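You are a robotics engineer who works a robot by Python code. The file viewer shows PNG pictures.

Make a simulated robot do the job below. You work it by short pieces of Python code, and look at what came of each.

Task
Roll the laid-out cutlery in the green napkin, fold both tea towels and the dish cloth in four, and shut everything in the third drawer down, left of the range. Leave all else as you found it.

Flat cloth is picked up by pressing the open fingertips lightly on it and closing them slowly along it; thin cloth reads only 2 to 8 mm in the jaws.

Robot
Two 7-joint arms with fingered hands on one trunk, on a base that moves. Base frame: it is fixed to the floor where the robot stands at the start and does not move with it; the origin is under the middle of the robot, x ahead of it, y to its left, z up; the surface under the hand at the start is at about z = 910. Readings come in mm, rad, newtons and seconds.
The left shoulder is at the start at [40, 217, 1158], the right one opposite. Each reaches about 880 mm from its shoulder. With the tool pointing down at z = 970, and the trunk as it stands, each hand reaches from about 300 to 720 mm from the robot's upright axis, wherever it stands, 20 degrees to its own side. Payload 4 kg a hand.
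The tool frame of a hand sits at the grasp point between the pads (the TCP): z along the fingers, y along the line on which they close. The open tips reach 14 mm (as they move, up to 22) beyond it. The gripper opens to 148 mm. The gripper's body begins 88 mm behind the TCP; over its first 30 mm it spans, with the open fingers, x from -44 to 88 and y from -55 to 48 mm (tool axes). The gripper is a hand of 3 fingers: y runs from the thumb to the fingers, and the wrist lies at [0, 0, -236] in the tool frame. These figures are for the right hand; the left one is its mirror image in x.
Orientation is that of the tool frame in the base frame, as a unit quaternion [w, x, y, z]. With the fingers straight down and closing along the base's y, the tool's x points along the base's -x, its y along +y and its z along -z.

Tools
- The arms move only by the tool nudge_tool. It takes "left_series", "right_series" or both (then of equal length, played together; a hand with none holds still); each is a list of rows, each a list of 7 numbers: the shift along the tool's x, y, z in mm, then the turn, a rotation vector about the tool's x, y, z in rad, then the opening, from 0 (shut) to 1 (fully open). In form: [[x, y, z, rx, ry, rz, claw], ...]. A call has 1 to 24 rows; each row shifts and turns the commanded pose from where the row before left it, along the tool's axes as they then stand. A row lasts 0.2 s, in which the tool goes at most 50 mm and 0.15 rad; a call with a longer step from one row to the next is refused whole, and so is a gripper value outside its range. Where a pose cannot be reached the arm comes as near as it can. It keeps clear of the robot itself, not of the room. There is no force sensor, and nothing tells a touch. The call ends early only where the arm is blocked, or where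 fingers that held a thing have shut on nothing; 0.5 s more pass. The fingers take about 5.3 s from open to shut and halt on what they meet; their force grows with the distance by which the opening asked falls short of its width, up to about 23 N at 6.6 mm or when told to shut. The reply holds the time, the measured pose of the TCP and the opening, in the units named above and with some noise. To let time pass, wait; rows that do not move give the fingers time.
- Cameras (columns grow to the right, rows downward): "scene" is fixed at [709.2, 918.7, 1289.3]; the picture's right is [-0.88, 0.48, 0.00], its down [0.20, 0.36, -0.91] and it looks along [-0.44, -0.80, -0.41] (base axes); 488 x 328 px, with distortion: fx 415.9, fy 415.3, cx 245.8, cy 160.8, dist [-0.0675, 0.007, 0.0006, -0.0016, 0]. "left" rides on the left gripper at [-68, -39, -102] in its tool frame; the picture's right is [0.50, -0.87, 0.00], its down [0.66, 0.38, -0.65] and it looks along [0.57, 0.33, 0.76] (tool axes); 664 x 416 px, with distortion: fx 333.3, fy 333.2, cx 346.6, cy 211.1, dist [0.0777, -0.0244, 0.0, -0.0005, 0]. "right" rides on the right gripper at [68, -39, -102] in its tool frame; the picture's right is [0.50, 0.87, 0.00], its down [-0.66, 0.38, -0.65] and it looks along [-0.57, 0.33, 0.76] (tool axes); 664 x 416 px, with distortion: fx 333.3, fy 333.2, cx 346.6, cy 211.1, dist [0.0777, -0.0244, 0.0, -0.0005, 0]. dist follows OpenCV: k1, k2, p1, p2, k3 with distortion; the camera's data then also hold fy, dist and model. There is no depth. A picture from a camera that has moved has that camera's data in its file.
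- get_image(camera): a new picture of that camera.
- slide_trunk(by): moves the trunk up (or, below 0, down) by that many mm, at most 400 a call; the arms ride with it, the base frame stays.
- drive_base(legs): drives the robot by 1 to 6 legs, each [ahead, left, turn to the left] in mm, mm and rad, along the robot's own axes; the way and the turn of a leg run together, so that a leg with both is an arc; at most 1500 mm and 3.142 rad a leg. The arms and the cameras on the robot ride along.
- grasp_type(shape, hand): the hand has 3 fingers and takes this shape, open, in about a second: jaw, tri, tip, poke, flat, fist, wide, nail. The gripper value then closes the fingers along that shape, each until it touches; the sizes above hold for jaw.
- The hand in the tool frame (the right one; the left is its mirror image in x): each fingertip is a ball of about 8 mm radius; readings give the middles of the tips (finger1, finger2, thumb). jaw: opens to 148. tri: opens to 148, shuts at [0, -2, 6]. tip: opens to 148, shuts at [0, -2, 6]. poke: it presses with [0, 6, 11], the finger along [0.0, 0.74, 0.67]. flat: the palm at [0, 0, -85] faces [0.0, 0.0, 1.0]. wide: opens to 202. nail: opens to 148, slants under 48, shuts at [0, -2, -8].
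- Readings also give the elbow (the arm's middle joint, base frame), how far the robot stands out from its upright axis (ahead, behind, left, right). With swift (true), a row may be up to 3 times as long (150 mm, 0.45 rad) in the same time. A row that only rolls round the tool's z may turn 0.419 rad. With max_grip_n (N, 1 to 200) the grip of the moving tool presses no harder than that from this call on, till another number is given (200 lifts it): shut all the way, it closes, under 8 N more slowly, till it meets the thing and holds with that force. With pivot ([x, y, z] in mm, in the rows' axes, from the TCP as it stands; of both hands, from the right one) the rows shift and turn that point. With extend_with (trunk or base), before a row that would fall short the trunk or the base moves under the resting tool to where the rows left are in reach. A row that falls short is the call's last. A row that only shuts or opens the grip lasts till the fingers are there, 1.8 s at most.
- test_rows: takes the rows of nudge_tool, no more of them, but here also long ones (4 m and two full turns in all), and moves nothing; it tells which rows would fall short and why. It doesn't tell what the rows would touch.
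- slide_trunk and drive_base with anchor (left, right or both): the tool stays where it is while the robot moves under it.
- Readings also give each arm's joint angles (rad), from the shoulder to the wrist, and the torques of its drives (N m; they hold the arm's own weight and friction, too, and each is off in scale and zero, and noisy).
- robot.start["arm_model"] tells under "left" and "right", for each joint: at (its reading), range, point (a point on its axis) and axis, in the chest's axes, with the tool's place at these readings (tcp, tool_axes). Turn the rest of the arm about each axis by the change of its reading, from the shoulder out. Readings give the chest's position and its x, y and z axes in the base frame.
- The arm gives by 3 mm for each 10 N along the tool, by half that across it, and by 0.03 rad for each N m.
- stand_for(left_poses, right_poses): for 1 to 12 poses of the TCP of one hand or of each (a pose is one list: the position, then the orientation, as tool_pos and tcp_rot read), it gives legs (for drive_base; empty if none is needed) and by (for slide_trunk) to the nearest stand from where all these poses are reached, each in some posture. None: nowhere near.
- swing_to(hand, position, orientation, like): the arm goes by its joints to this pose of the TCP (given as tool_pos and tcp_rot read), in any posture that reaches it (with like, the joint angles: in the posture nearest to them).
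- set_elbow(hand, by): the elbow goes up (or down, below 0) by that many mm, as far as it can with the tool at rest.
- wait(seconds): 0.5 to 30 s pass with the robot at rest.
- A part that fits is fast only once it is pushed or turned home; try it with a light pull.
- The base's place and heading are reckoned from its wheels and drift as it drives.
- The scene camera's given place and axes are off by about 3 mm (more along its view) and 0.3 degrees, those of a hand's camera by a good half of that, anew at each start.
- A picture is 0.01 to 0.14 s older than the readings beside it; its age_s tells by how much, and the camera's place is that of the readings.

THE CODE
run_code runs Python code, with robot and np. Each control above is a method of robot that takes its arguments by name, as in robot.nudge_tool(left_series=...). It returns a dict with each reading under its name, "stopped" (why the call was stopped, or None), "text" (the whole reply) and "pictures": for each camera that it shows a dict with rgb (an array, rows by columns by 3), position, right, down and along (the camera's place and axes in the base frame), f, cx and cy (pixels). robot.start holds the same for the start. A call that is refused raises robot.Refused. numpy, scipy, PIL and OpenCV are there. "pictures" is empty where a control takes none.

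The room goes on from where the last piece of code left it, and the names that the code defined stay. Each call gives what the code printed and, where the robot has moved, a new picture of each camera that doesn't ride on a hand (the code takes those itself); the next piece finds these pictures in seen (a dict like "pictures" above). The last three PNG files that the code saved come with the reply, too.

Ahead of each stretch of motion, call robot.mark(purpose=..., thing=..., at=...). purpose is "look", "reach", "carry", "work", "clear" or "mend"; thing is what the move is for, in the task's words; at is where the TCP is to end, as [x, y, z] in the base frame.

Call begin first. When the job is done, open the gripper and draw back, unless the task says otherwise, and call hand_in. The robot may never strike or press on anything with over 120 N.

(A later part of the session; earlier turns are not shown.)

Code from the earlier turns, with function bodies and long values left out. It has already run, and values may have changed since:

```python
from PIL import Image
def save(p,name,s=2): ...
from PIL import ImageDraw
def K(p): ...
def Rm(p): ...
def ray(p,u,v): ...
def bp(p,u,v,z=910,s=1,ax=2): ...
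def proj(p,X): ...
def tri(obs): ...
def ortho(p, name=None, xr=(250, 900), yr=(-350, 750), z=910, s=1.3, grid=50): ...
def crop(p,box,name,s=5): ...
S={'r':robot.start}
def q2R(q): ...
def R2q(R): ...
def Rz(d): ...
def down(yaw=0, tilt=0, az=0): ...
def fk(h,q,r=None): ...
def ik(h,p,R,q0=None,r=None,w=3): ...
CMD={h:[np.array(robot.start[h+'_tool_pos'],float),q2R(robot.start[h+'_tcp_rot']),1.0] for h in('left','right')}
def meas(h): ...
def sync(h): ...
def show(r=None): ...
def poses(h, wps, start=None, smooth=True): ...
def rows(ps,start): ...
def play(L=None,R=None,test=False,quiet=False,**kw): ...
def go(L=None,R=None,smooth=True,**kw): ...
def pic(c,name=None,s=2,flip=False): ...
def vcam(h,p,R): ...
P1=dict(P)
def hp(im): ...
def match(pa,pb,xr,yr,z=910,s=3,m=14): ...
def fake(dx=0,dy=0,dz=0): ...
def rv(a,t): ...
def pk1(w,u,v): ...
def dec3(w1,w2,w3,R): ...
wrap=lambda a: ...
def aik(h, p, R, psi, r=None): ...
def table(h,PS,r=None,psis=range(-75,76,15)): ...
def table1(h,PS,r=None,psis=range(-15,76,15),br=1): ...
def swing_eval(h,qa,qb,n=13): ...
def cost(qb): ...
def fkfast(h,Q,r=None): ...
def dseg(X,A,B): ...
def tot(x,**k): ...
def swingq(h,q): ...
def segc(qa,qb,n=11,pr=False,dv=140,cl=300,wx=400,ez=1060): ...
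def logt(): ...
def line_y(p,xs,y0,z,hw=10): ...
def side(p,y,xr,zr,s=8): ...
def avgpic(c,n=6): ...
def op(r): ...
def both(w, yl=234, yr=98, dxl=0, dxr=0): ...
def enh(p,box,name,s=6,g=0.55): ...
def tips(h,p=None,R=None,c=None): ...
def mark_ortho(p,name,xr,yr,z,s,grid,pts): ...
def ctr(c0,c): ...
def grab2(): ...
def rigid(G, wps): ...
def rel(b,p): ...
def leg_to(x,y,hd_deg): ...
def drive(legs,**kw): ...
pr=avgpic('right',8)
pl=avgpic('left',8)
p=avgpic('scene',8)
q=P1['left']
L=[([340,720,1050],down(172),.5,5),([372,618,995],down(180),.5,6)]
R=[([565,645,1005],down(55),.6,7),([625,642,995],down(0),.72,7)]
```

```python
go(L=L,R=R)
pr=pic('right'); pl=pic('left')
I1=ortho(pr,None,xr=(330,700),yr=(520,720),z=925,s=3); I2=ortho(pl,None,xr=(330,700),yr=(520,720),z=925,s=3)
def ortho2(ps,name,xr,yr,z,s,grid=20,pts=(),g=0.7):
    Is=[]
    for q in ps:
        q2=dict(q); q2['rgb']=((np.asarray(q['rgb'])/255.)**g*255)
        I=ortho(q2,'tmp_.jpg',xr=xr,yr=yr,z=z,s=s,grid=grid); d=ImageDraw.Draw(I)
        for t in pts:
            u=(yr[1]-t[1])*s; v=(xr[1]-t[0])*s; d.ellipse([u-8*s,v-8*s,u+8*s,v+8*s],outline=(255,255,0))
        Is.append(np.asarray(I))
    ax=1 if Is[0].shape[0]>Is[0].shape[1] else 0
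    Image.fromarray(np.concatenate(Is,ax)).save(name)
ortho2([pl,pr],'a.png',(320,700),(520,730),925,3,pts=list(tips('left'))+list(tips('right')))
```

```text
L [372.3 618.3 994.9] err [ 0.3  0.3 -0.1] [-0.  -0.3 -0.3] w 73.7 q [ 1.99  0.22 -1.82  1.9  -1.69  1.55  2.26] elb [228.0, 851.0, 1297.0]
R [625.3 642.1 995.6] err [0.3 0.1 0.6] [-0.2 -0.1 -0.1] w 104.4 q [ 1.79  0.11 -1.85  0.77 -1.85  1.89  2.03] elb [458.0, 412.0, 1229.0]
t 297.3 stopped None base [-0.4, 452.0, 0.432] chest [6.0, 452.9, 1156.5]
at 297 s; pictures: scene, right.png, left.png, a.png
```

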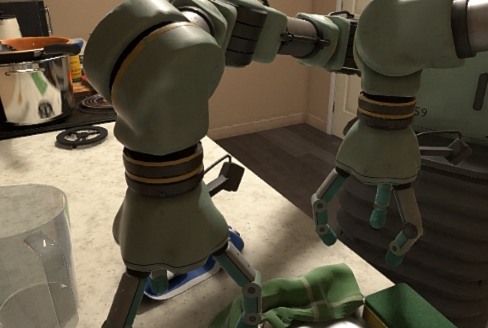

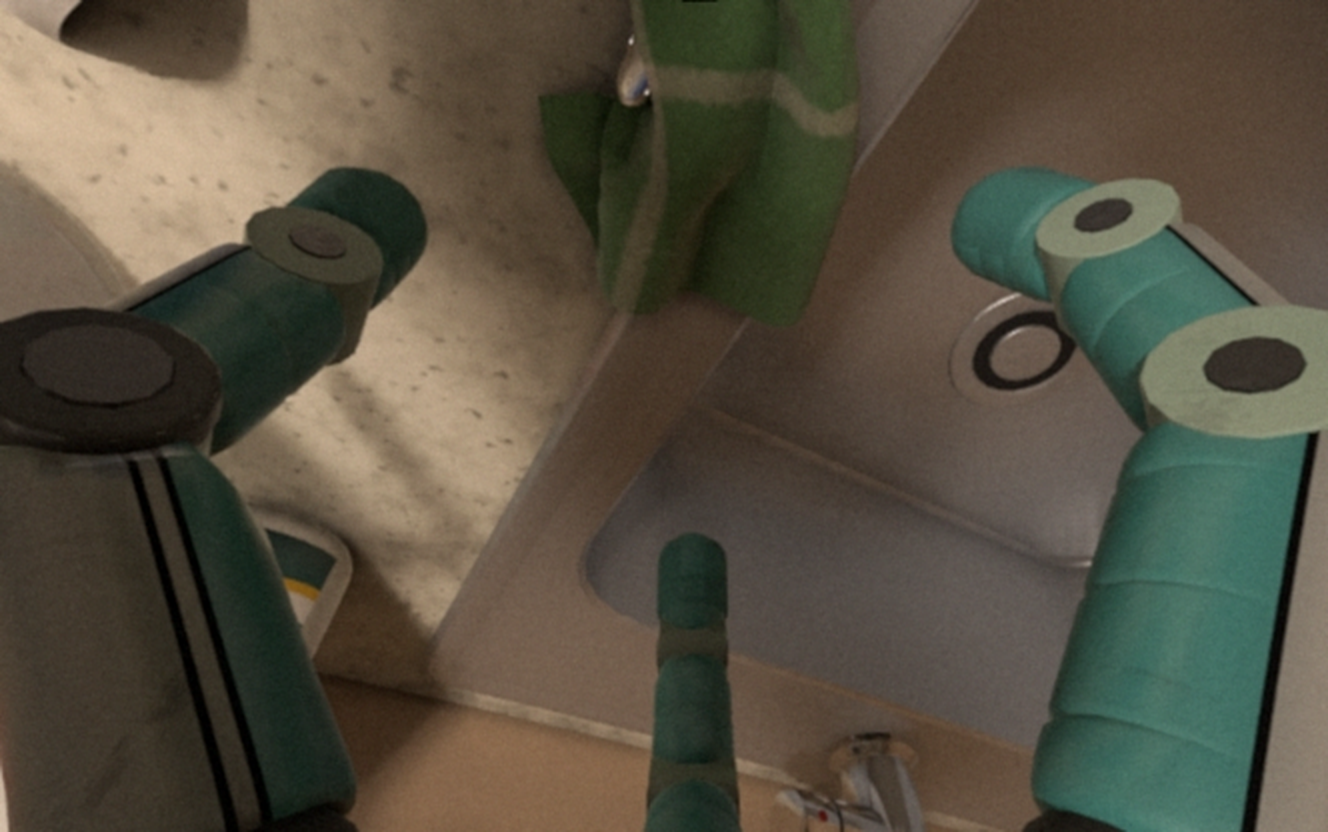

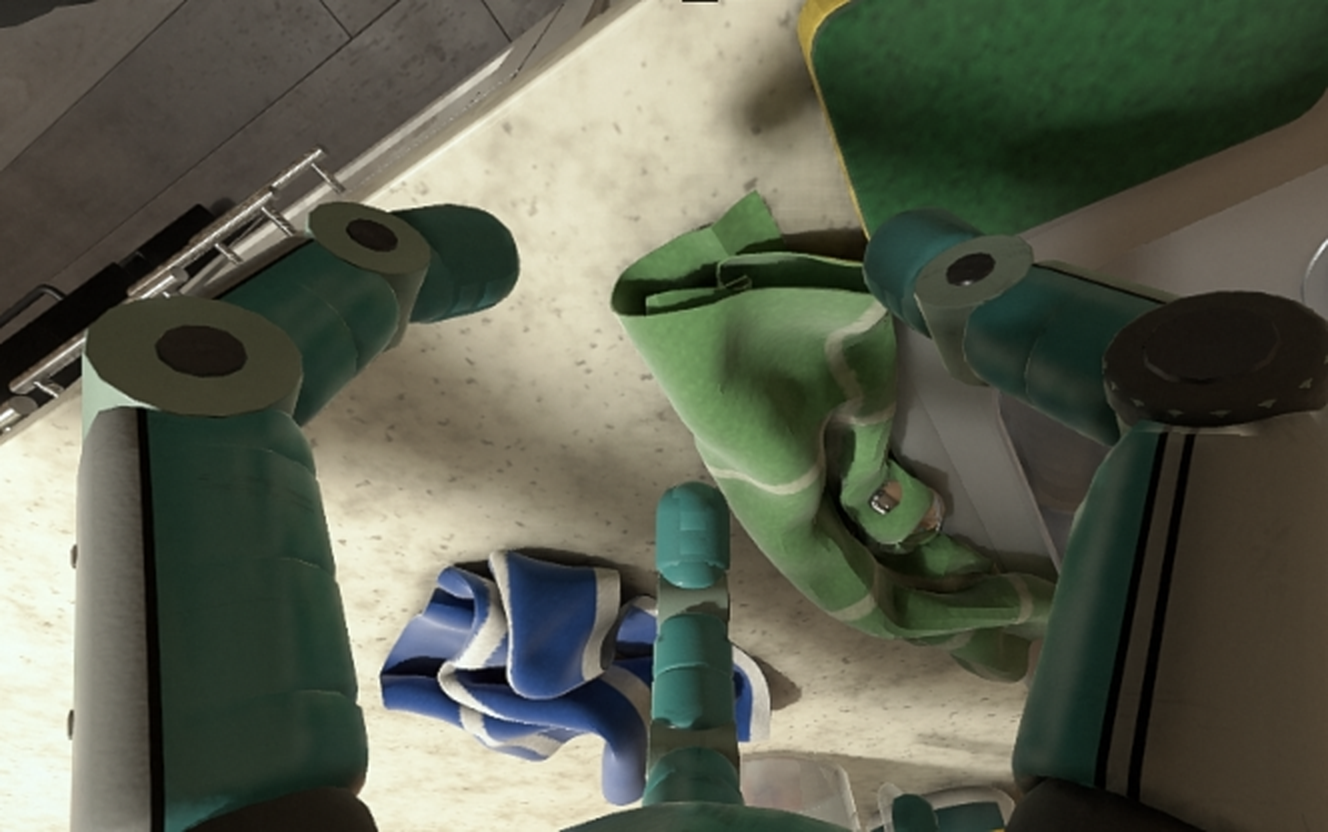

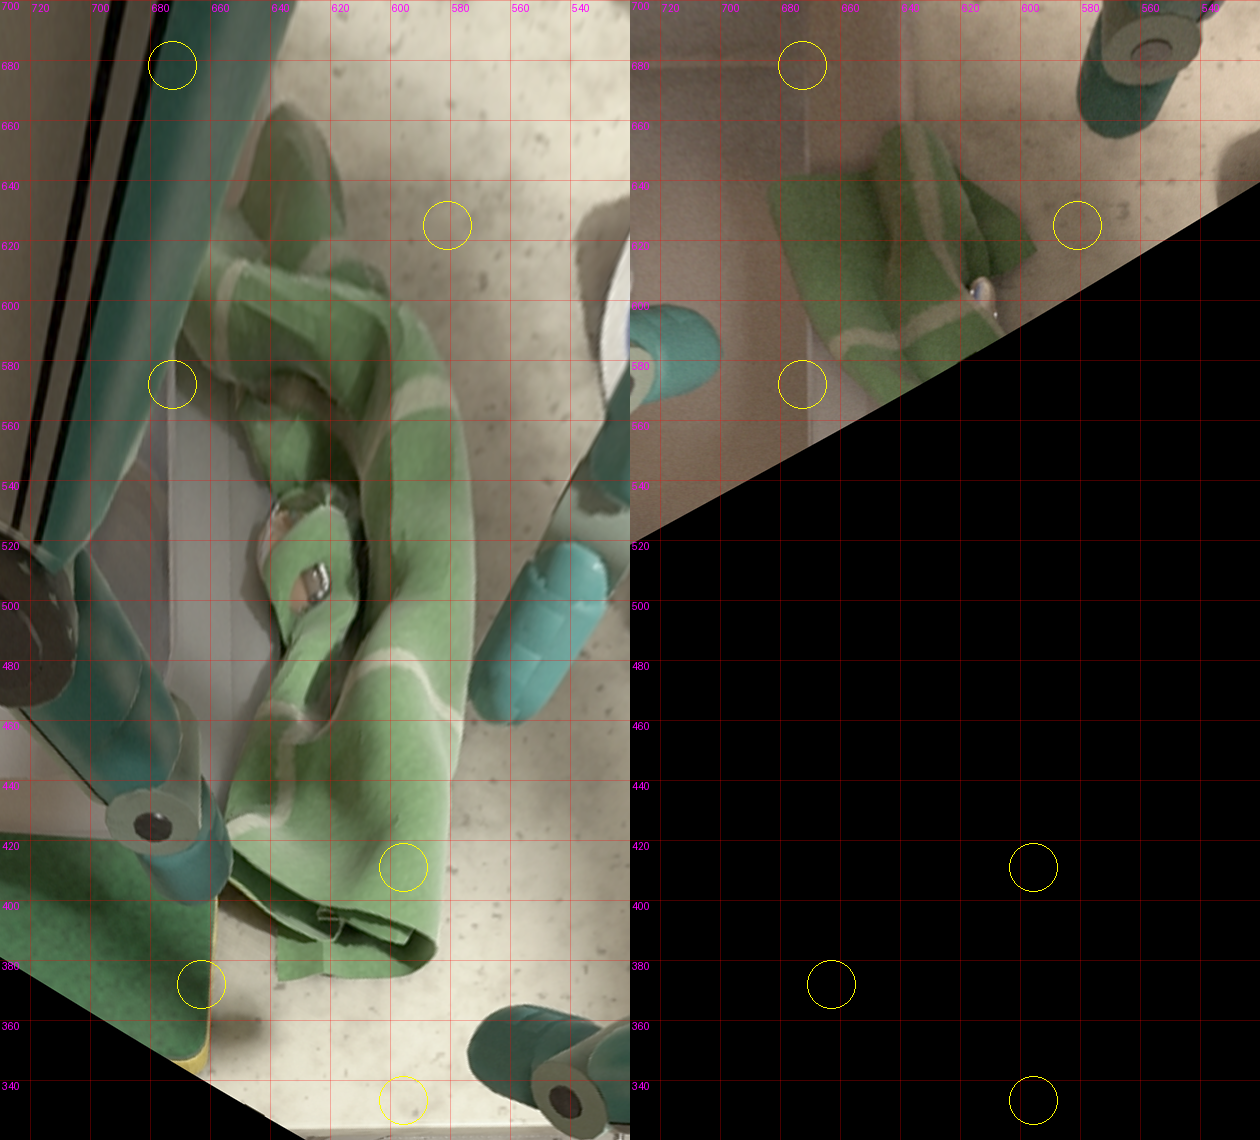

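```python
L=[([391,612,965],down(152),.5,4),([392,612,928.5],down(150),.5,3)]
R=[([644,648,965],down(-24),.57,4),([645,648,930.5],down(-25),.57,3)]
r=go(L=L,R=R,test=True)
if 'every row' in r['text']:
    go(L=L,R=R,quiet=True)
    n=13
    go(L=[(None,None,.02,n),(None,None,0,1)],R=[(None,None,.02,n),(None,None,0,1)],max_grip_n=6)
    print(S['r']['right_fingertips'],S['r']['left_fingertips'])
    pr=pic('right'); pl=pic('left')
```

```text
left rows 7 max step 13.7 0.122
right rows 7 max step 12.8 0.105
every row is in reach
left fingertips at the last pose, as now bent (base frame): [[348.0, 612.0, 922.0], [416.0, 574.0, 922.0], [415.0, 651.0, 922.0]]
right fingertips at the last pose, as now bent (base frame): [[611.0, 698.0, 924.0], [706.0, 653.0, 924.0], [619.0, 593.0, 924.0]]
L [392.7 612.2 928.2] err [ 0.7  0.2 -0.3] [-0.1 -0.1 -0.1] w 15.1 q [ 1.87  0.16 -1.91  1.83 -1.77  1.45  1.78] elb [252.0, 839.0, 1255.0]
R [645.  648.8 930.8] err [0.  0.8 0.3] [ 0.1 -0.   0. ] w 12.7 q [ 1.66  0.04 -1.84  0.58 -1.87  1.81  2.39] elb [453.0, 437.0, 1182.0]
t 304.8 stopped None base [-0.4, 452.0, 0.432] chest [6.1, 452.9, 1156.5]
[[6.5, 5.7, 3.1], [-6.6, 3.5, 3.0], [-0.5, -10.5, 3.1]] [[-7.3, 4.4, 3.8], [8.2, 4.4, 3.7], [0.3, -12.3, 4.1]]
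at 305 s; pictures: scene, right.png, left.png
```

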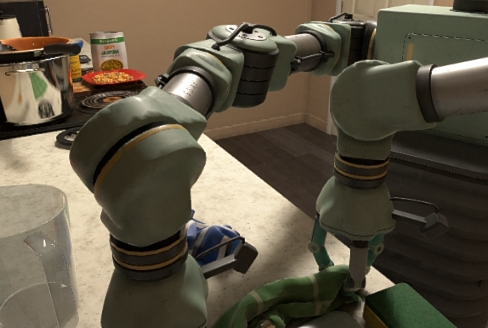

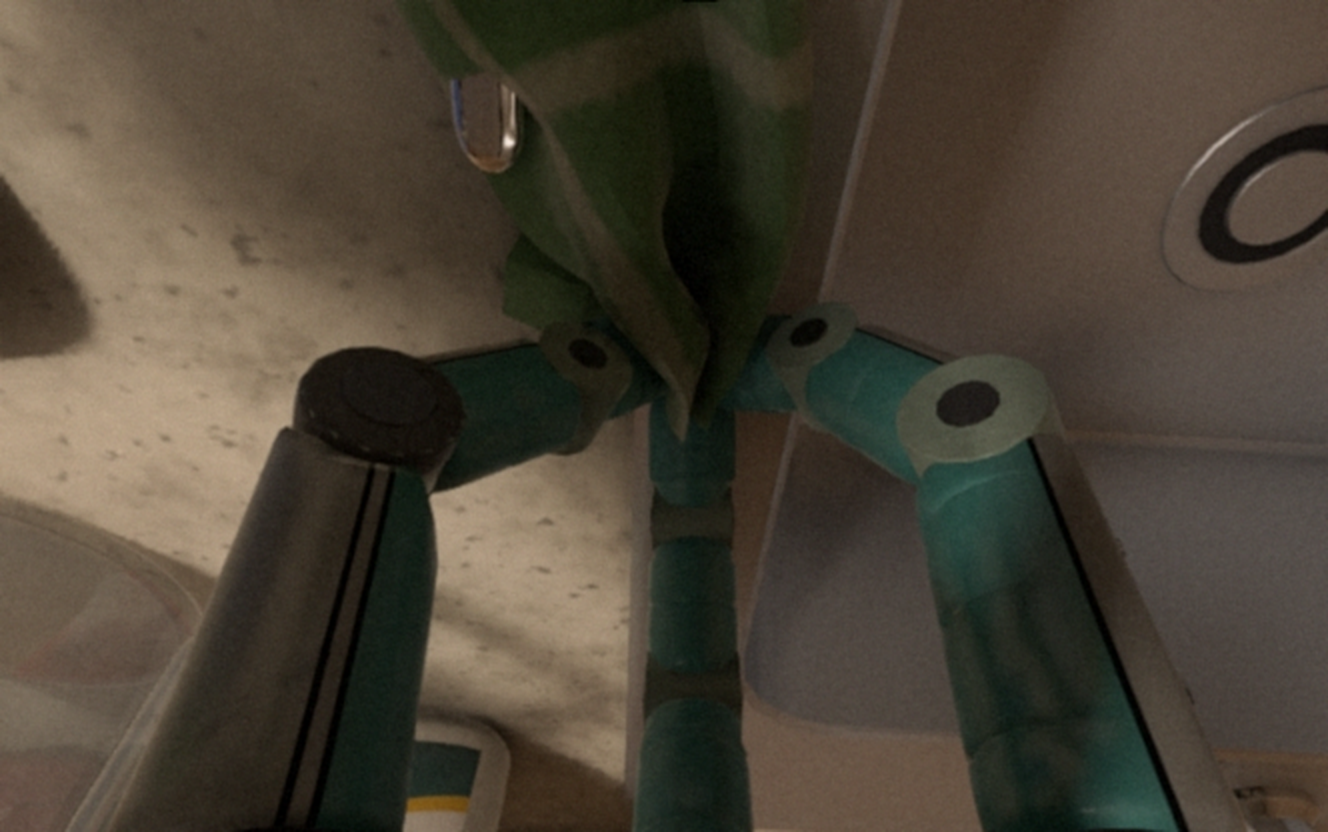

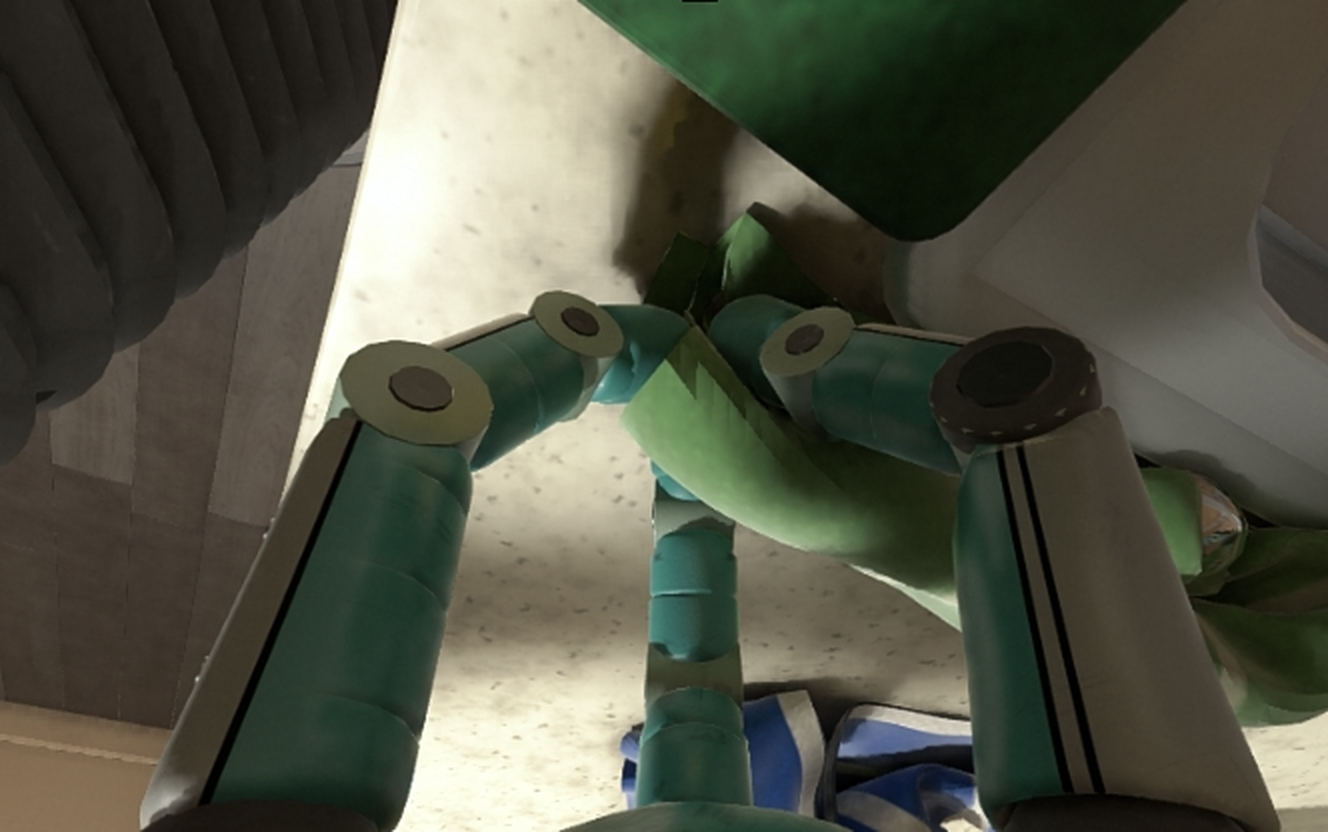

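```python
go(L=[([384,606,938],None,None,2),([364,592,965],None,None,3)],R=[([646,638,940],None,None,2),([632,605,965],None,None,3)])
p=avgpic('scene',3); pr=pic('right'); pl=pic('left'); enh(p,(150,220,400,328),'a.png',5,0.7)
```

```text
L [365.1 592.6 964.3] err [ 1.1  0.6 -0.7] [-0.1 -0.1 -0.1] w 13.2 q [ 1.94  0.16 -1.84  1.93 -1.73  1.49  1.86] elb [246.0, 834.0, 1281.0]
R [632.5 604.8 965.4] err [ 0.5 -0.2  0.4] [ 0.1 -0.   0. ] w 10.1 q [ 1.75  0.25 -1.82  0.95 -1.88  1.81  2.55] elb [477.0, 366.0, 1215.0]
t 307.1 stopped None base [-0.4, 452.0, 0.432] chest [6.3, 452.7, 1156.5]
at 307 s; pictures: scene, right.png, left.png, a.png
```

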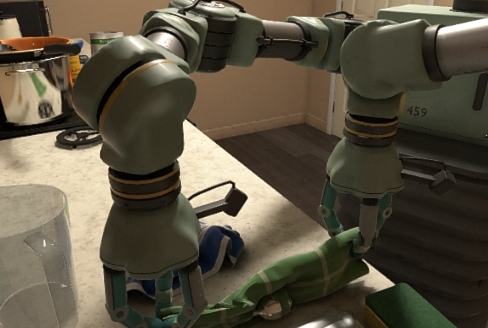

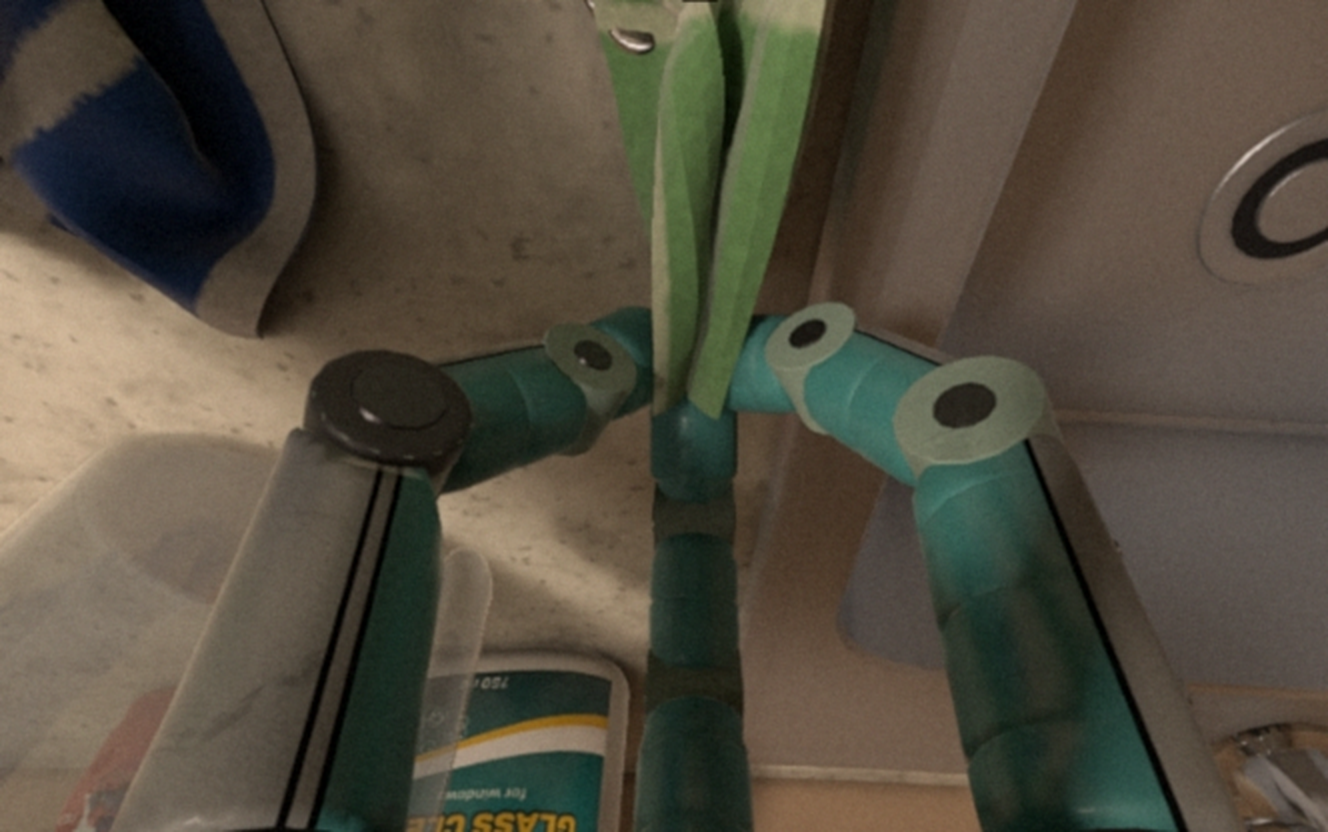

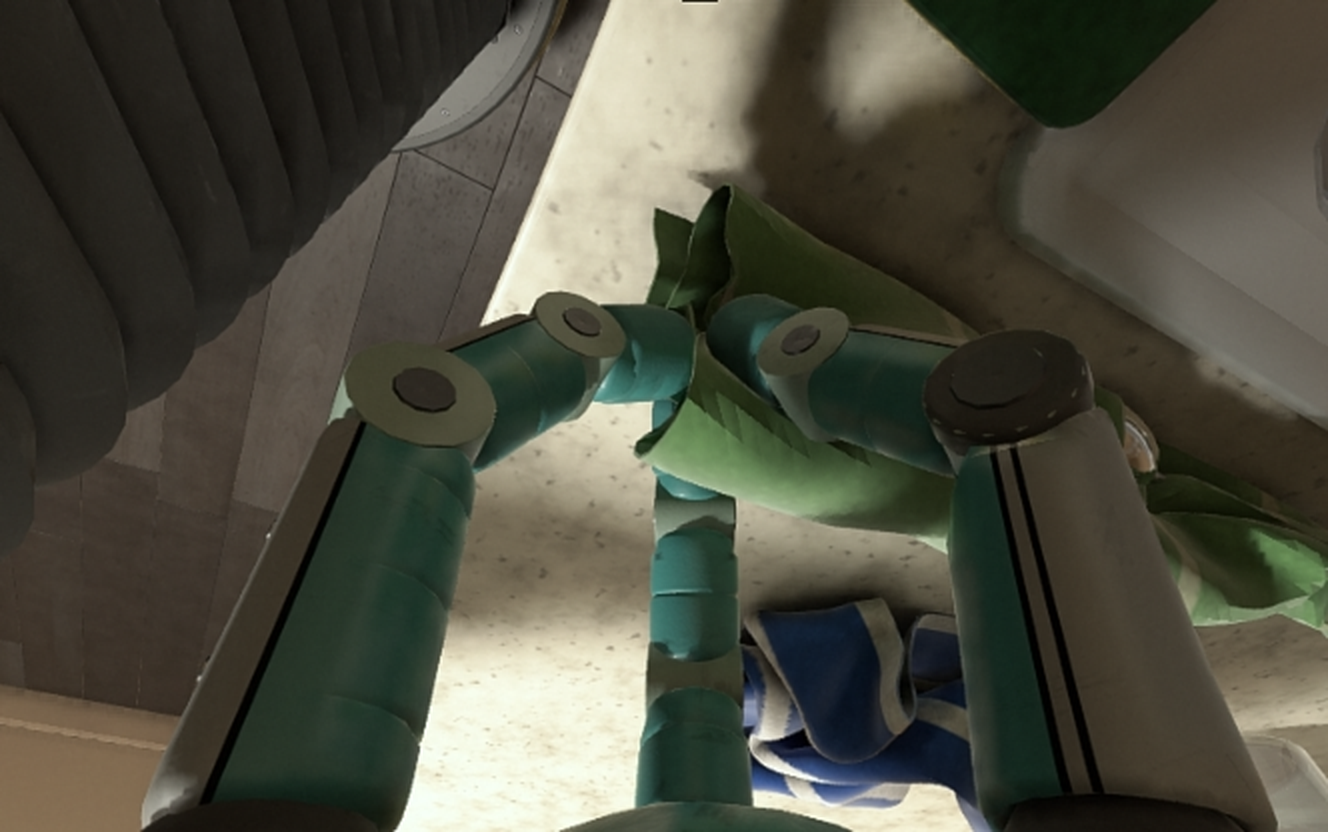

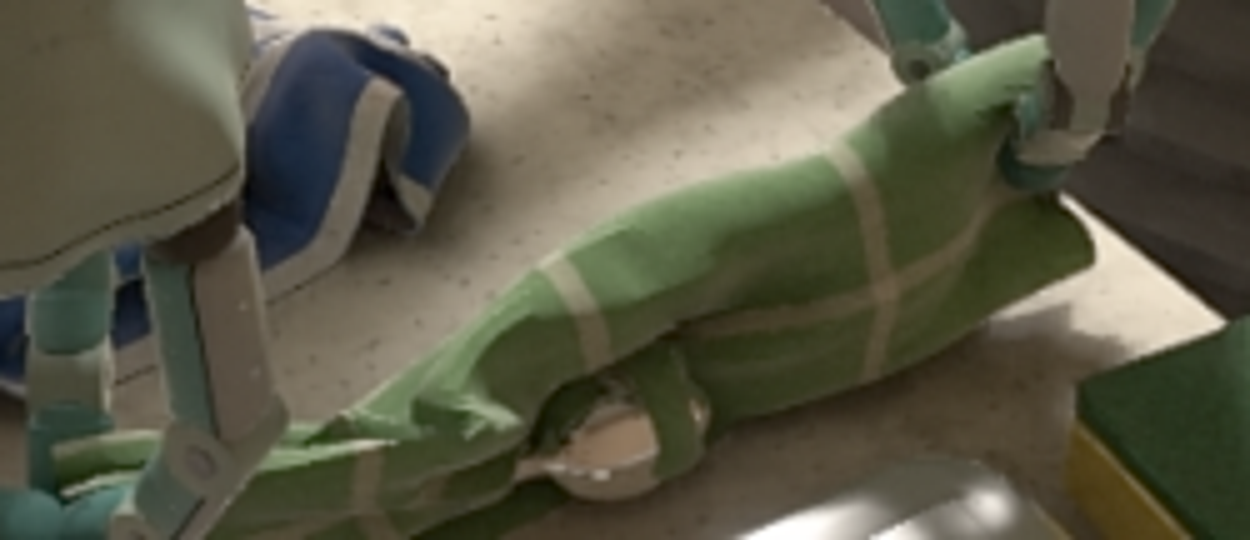

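```python
robot.mark(purpose='mend',thing='napkin roll',at=[600,305,945])
def pair(pl_,az,d=268): return [pl_[0]+d*np.cos(np.radians(az)),pl_[1]+d*np.sin(np.radians(az)),pl_[2]]
a=[([362,592,1005],0,3),([364,590,1042],-12,3),([368,585,1045],-35,4),([375,580,1045],-57,4)]
L=[(q,down(150+az),None,n) for q,az,n in a]
R=[(pair(q,az),down(-25+az*7/57),None,n) for q,az,n in a]
r=go(L=L,R=R,test=True)
if 'every row' in r['text']:
    go(L=L,R=R)
    p=pic('scene')
```

```text
left rows 14 max step 15.0 0.1
right rows 14 max step 29.7 0.012
every row is in reach
left fingertips at the last pose, as now bent (base frame): [[371.0, 588.0, 1041.0], [372.0, 573.0, 1041.0], [387.0, 581.0, 1040.0]]
right fingertips at the last pose, as now bent (base frame): [[517.0, 364.0, 1041.0], [528.0, 356.0, 1042.0], [515.0, 348.0, 1040.0]]
L [ 374.6  580.  1044.5] err [-0.4  0.  -0.5] [-0.   0.2  0.1] w 13.2 q [ 2.08  0.13 -1.76  1.81 -1.59  1.62  0.71] elb [231.0, 817.0, 1329.0]
R [ 520.5  355.4 1044.5] err [-0.46  0.16 -0.5 ] [ 0.1 -0.1 -0. ] w 10.1 q [ 2.07  1.   -1.82  1.96 -1.93  2.    2.84] elb [430.0, 89.0, 1256.0]
t 311.3 stopped None base [-0.4, 452.0, 0.432] chest [5.8, 451.0, 1156.5]
at 311 s; pictures: scene, scene.png
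```

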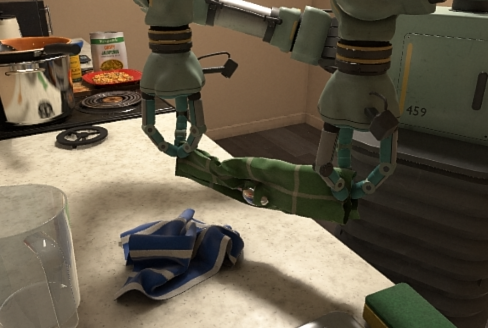

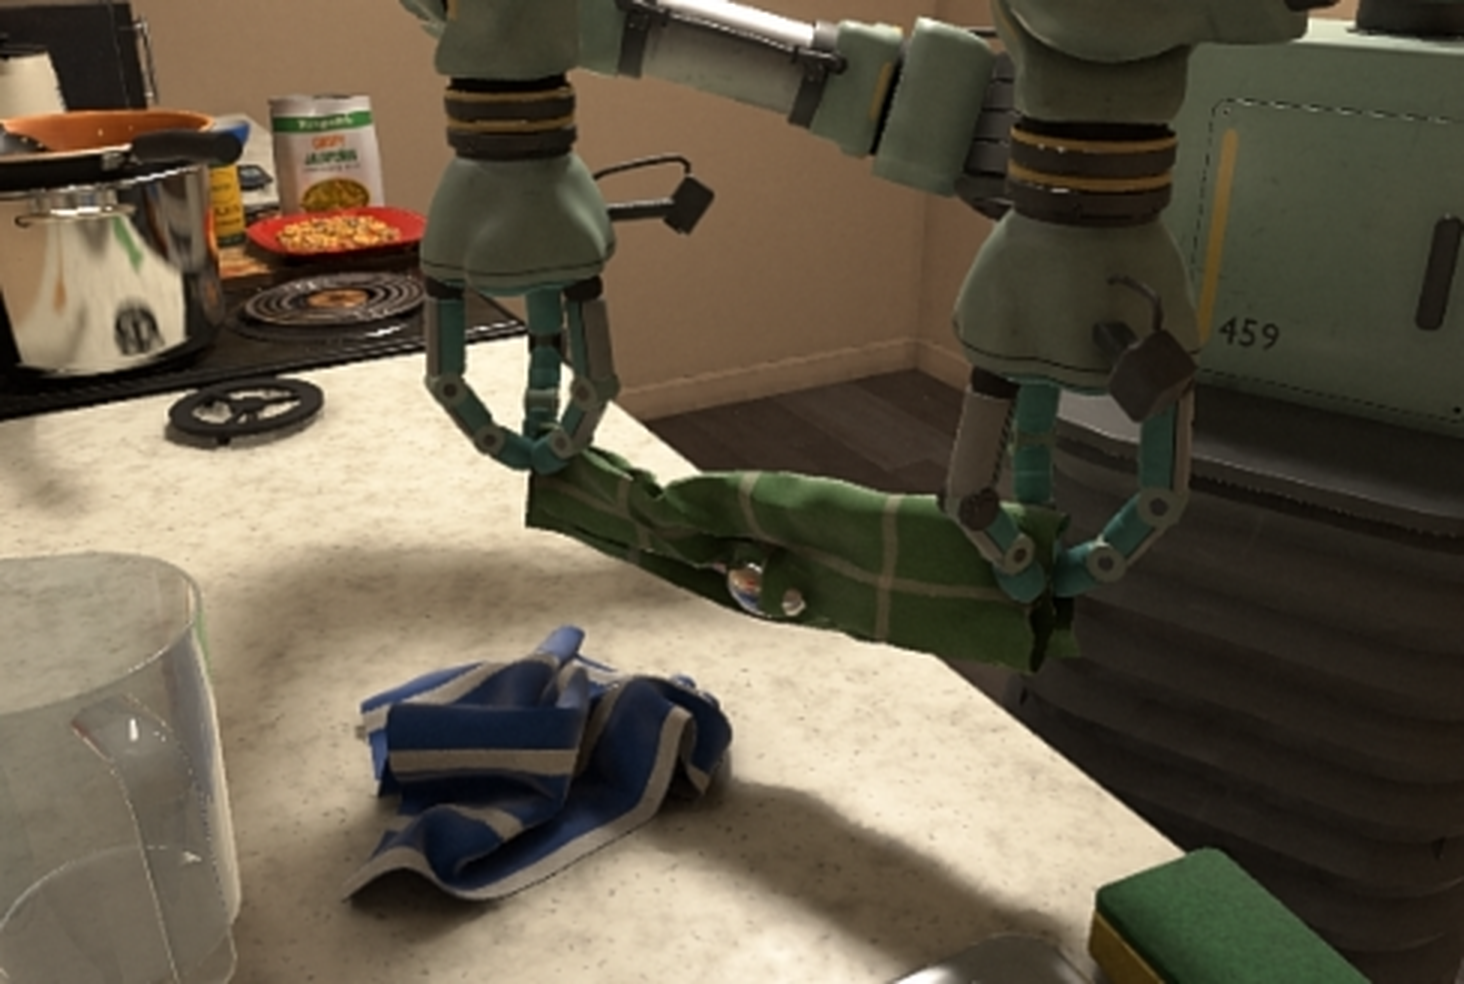

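```python
drive([leg_to(0,195,0)])
L0,R0_=CMD['left'][0].copy(),CMD['right'][0].copy(); print(L0,R0_,np.linalg.norm(L0-R0_))
L=[([560,285,1020],down(62),None,6),([635,305,985],down(60),None,3),([610,305,945],None,None,4),([603,305,935],None,None,2)]
R=[([572,17,1020],down(-57),None,6),([635,36,985],down(-57),None,3),([610,34,945],None,None,4),([603,33,935],None,None,2)]
r=go(L=L,R=R,test=True)
if 'every row' in r['text']:
    go(L=L,R=R)
    p=avgpic('scene',3); pr=pic('right'); pl=pic('left'); enh(p,(30,120,200,250),'a.png',7,0.7)
```

```text
L [ 397.   160.2 1043.8] err [0. 0. 0.] [0. 0. 0.] w 13.2 q [ 2.07  0.13 -1.76  1.81 -1.59  1.62  0.71] elb [365.0, 435.0, 1329.0]
R [ 435.3 -104.6 1045. ] err [0. 0. 0.] [0. 0. 0.] w 10.1 q [ 2.07  1.   -1.82  1.96 -1.93  2.    2.84] elb [243.0, -310.0, 1257.0]
t 314.1 stopped None base [3.4, 197.2, 0.006] chest [7.6, 196.4, 1156.5]
[ 397.   160.2 1043.8] [ 435.3 -104.6 1045. ] 267.55816190129576
left rows 15 max step 40.5 0.019
right rows 15 max step 36.9 0.001
every row is in reach
left fingertips at the last pose, as now bent (base frame): [[604.0, 312.0, 932.0], [596.0, 300.0, 932.0], [614.0, 299.0, 931.0]]
right fingertips at the last pose, as now bent (base frame): [[604.0, 41.0, 931.0], [610.0, 29.0, 932.0], [595.0, 27.0, 931.0]]
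L [602.7 304.7 934.8] err [-0.3 -0.3 -0.2] [-0.1  0.1  0.3] w 13.4 q [ 1.82  0.27 -2.01  1.21 -1.67  1.57 -0.15] elb [393.0, 487.0, 1233.0]
R [602.7  33.2 935.3] err [-0.3  0.2  0.3] [-0.1 -0.1 -0.2] w 10.1 q [ 1.71  0.44 -1.78  1.27 -1.96  1.76  2.84] elb [384.0, -147.0, 1199.0]
t 317.7 stopped None base [3.4, 197.2, 0.006] chest [8.7, 197.1, 1156.5]
at 320 s; pictures: scene, right.png, left.png, a.png
```

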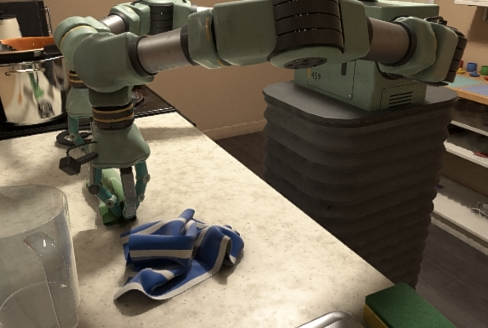

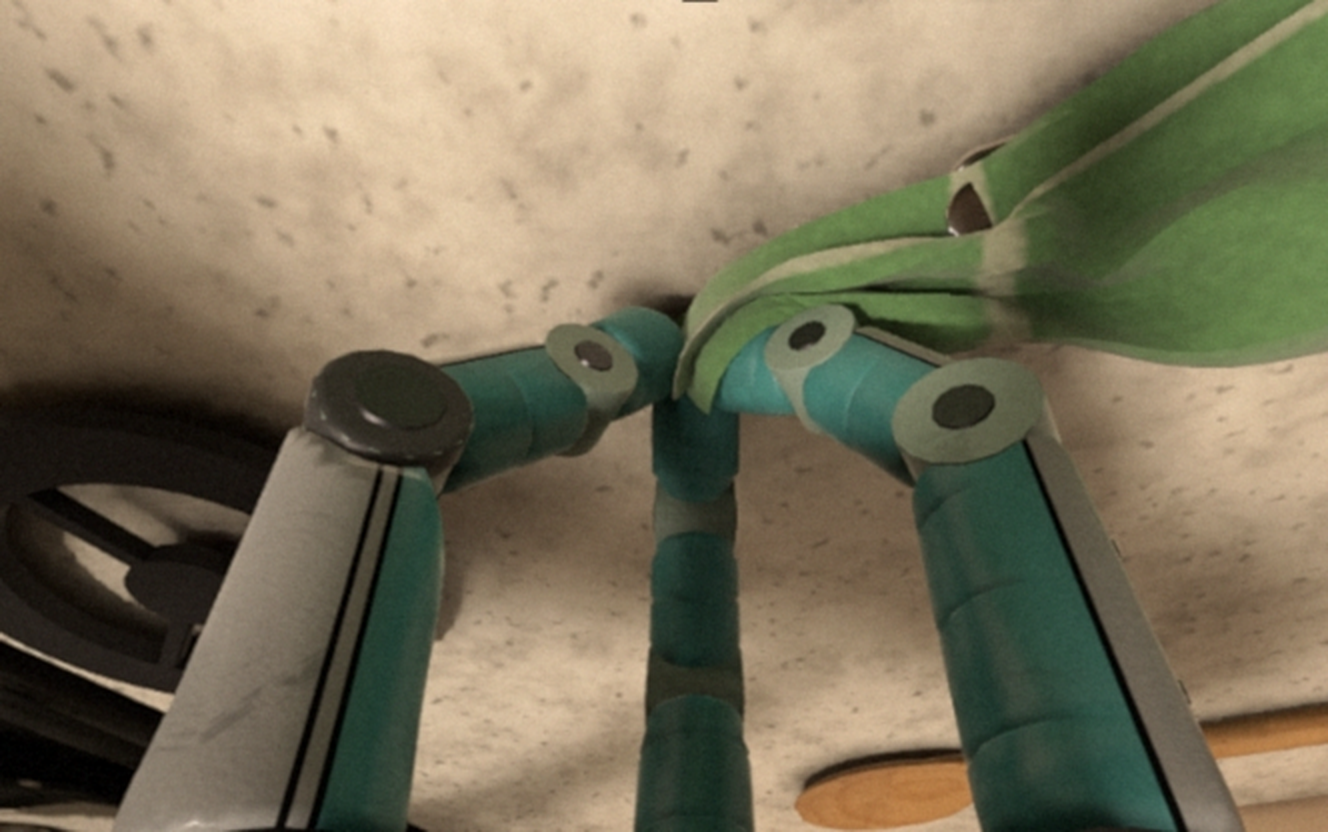

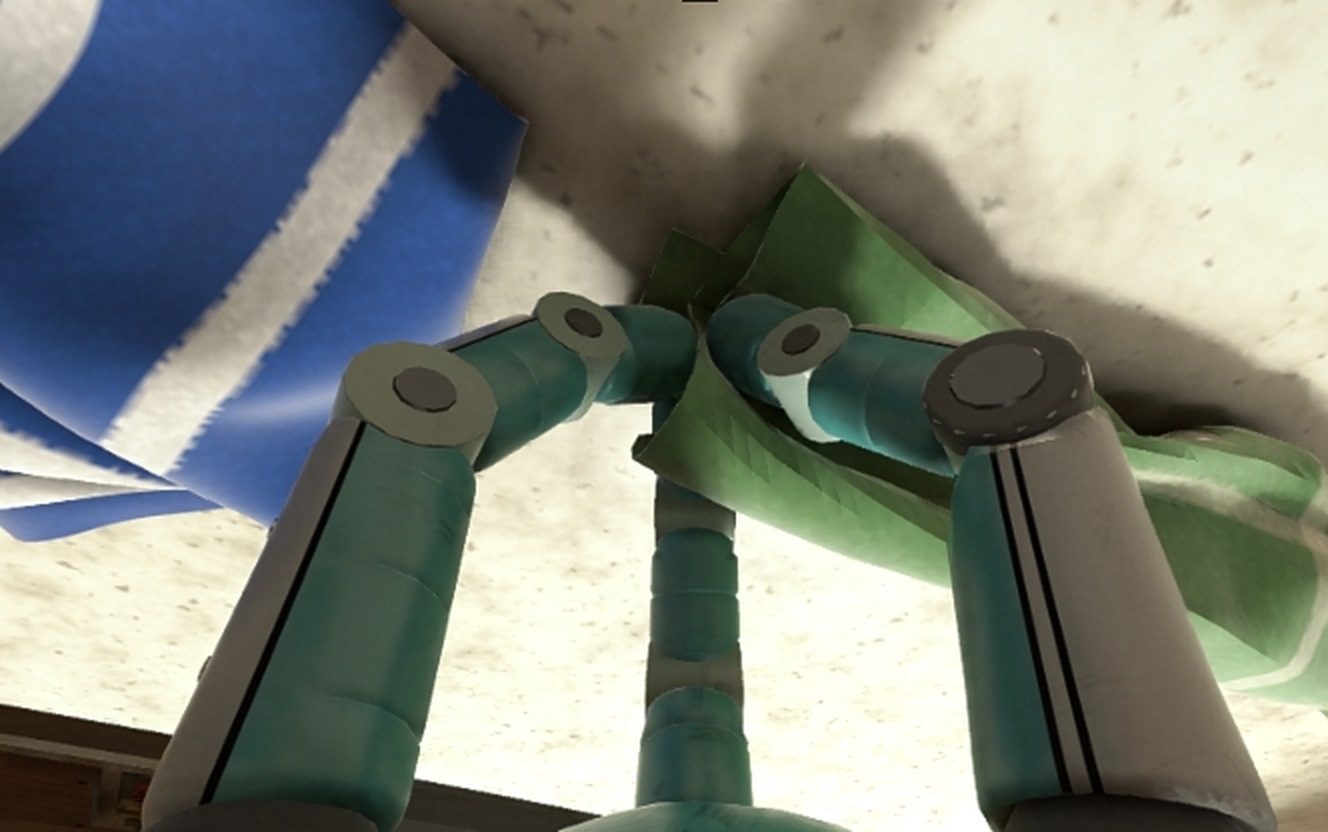

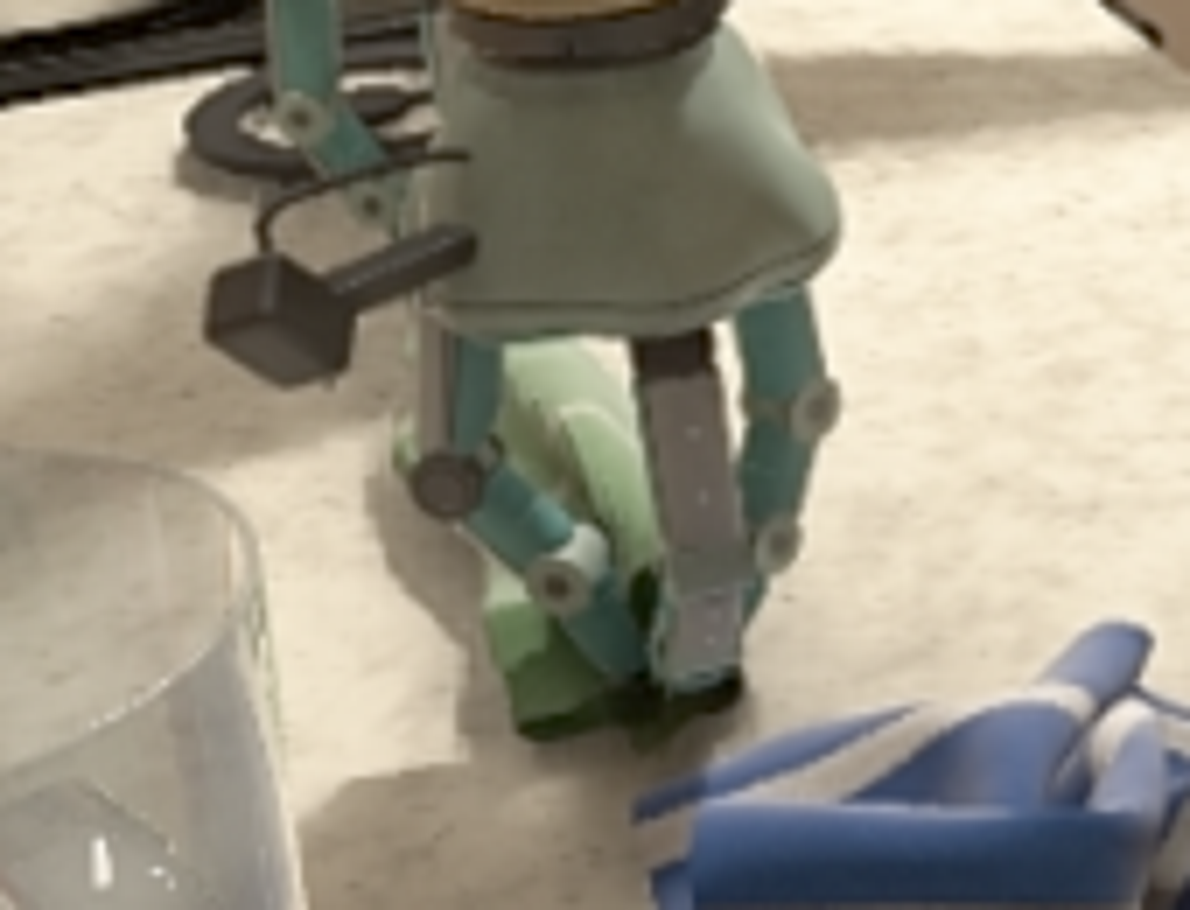

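```python
go(L=[([603,303,940],None,.22,6),([606,285,985],down(68),.34,3),([622,205,995],down(90),.42,4)])
pl=avgpic('left',3); save(pl,'left.png',2); pr=pic('right'); ortho2([pl,pr],'a.png',(540,680),(10,340),925,3.5)
```

```text
L [622.2 204.8 995.7] err [ 0.2 -0.2  0.7] [ 0.1 -0.2  0. ] w 61.4 q [ 1.86 -0.03 -2.    0.82 -1.61  1.76  0.21] elb [394.0, 376.0, 1249.0]
R [602.6  33.1 935.3] err [-0.4  0.1  0.3] [-0.1 -0.1 -0.2] w 10.1 q [ 1.71  0.44 -1.78  1.27 -1.96  1.76  2.84] elb [384.0, -147.0, 1199.0]
t 327.5 stopped None base [3.4, 197.2, 0.006] chest [8.7, 197.0, 1156.5]
at 329 s; pictures: scene, left.png, right.png, a.png
```

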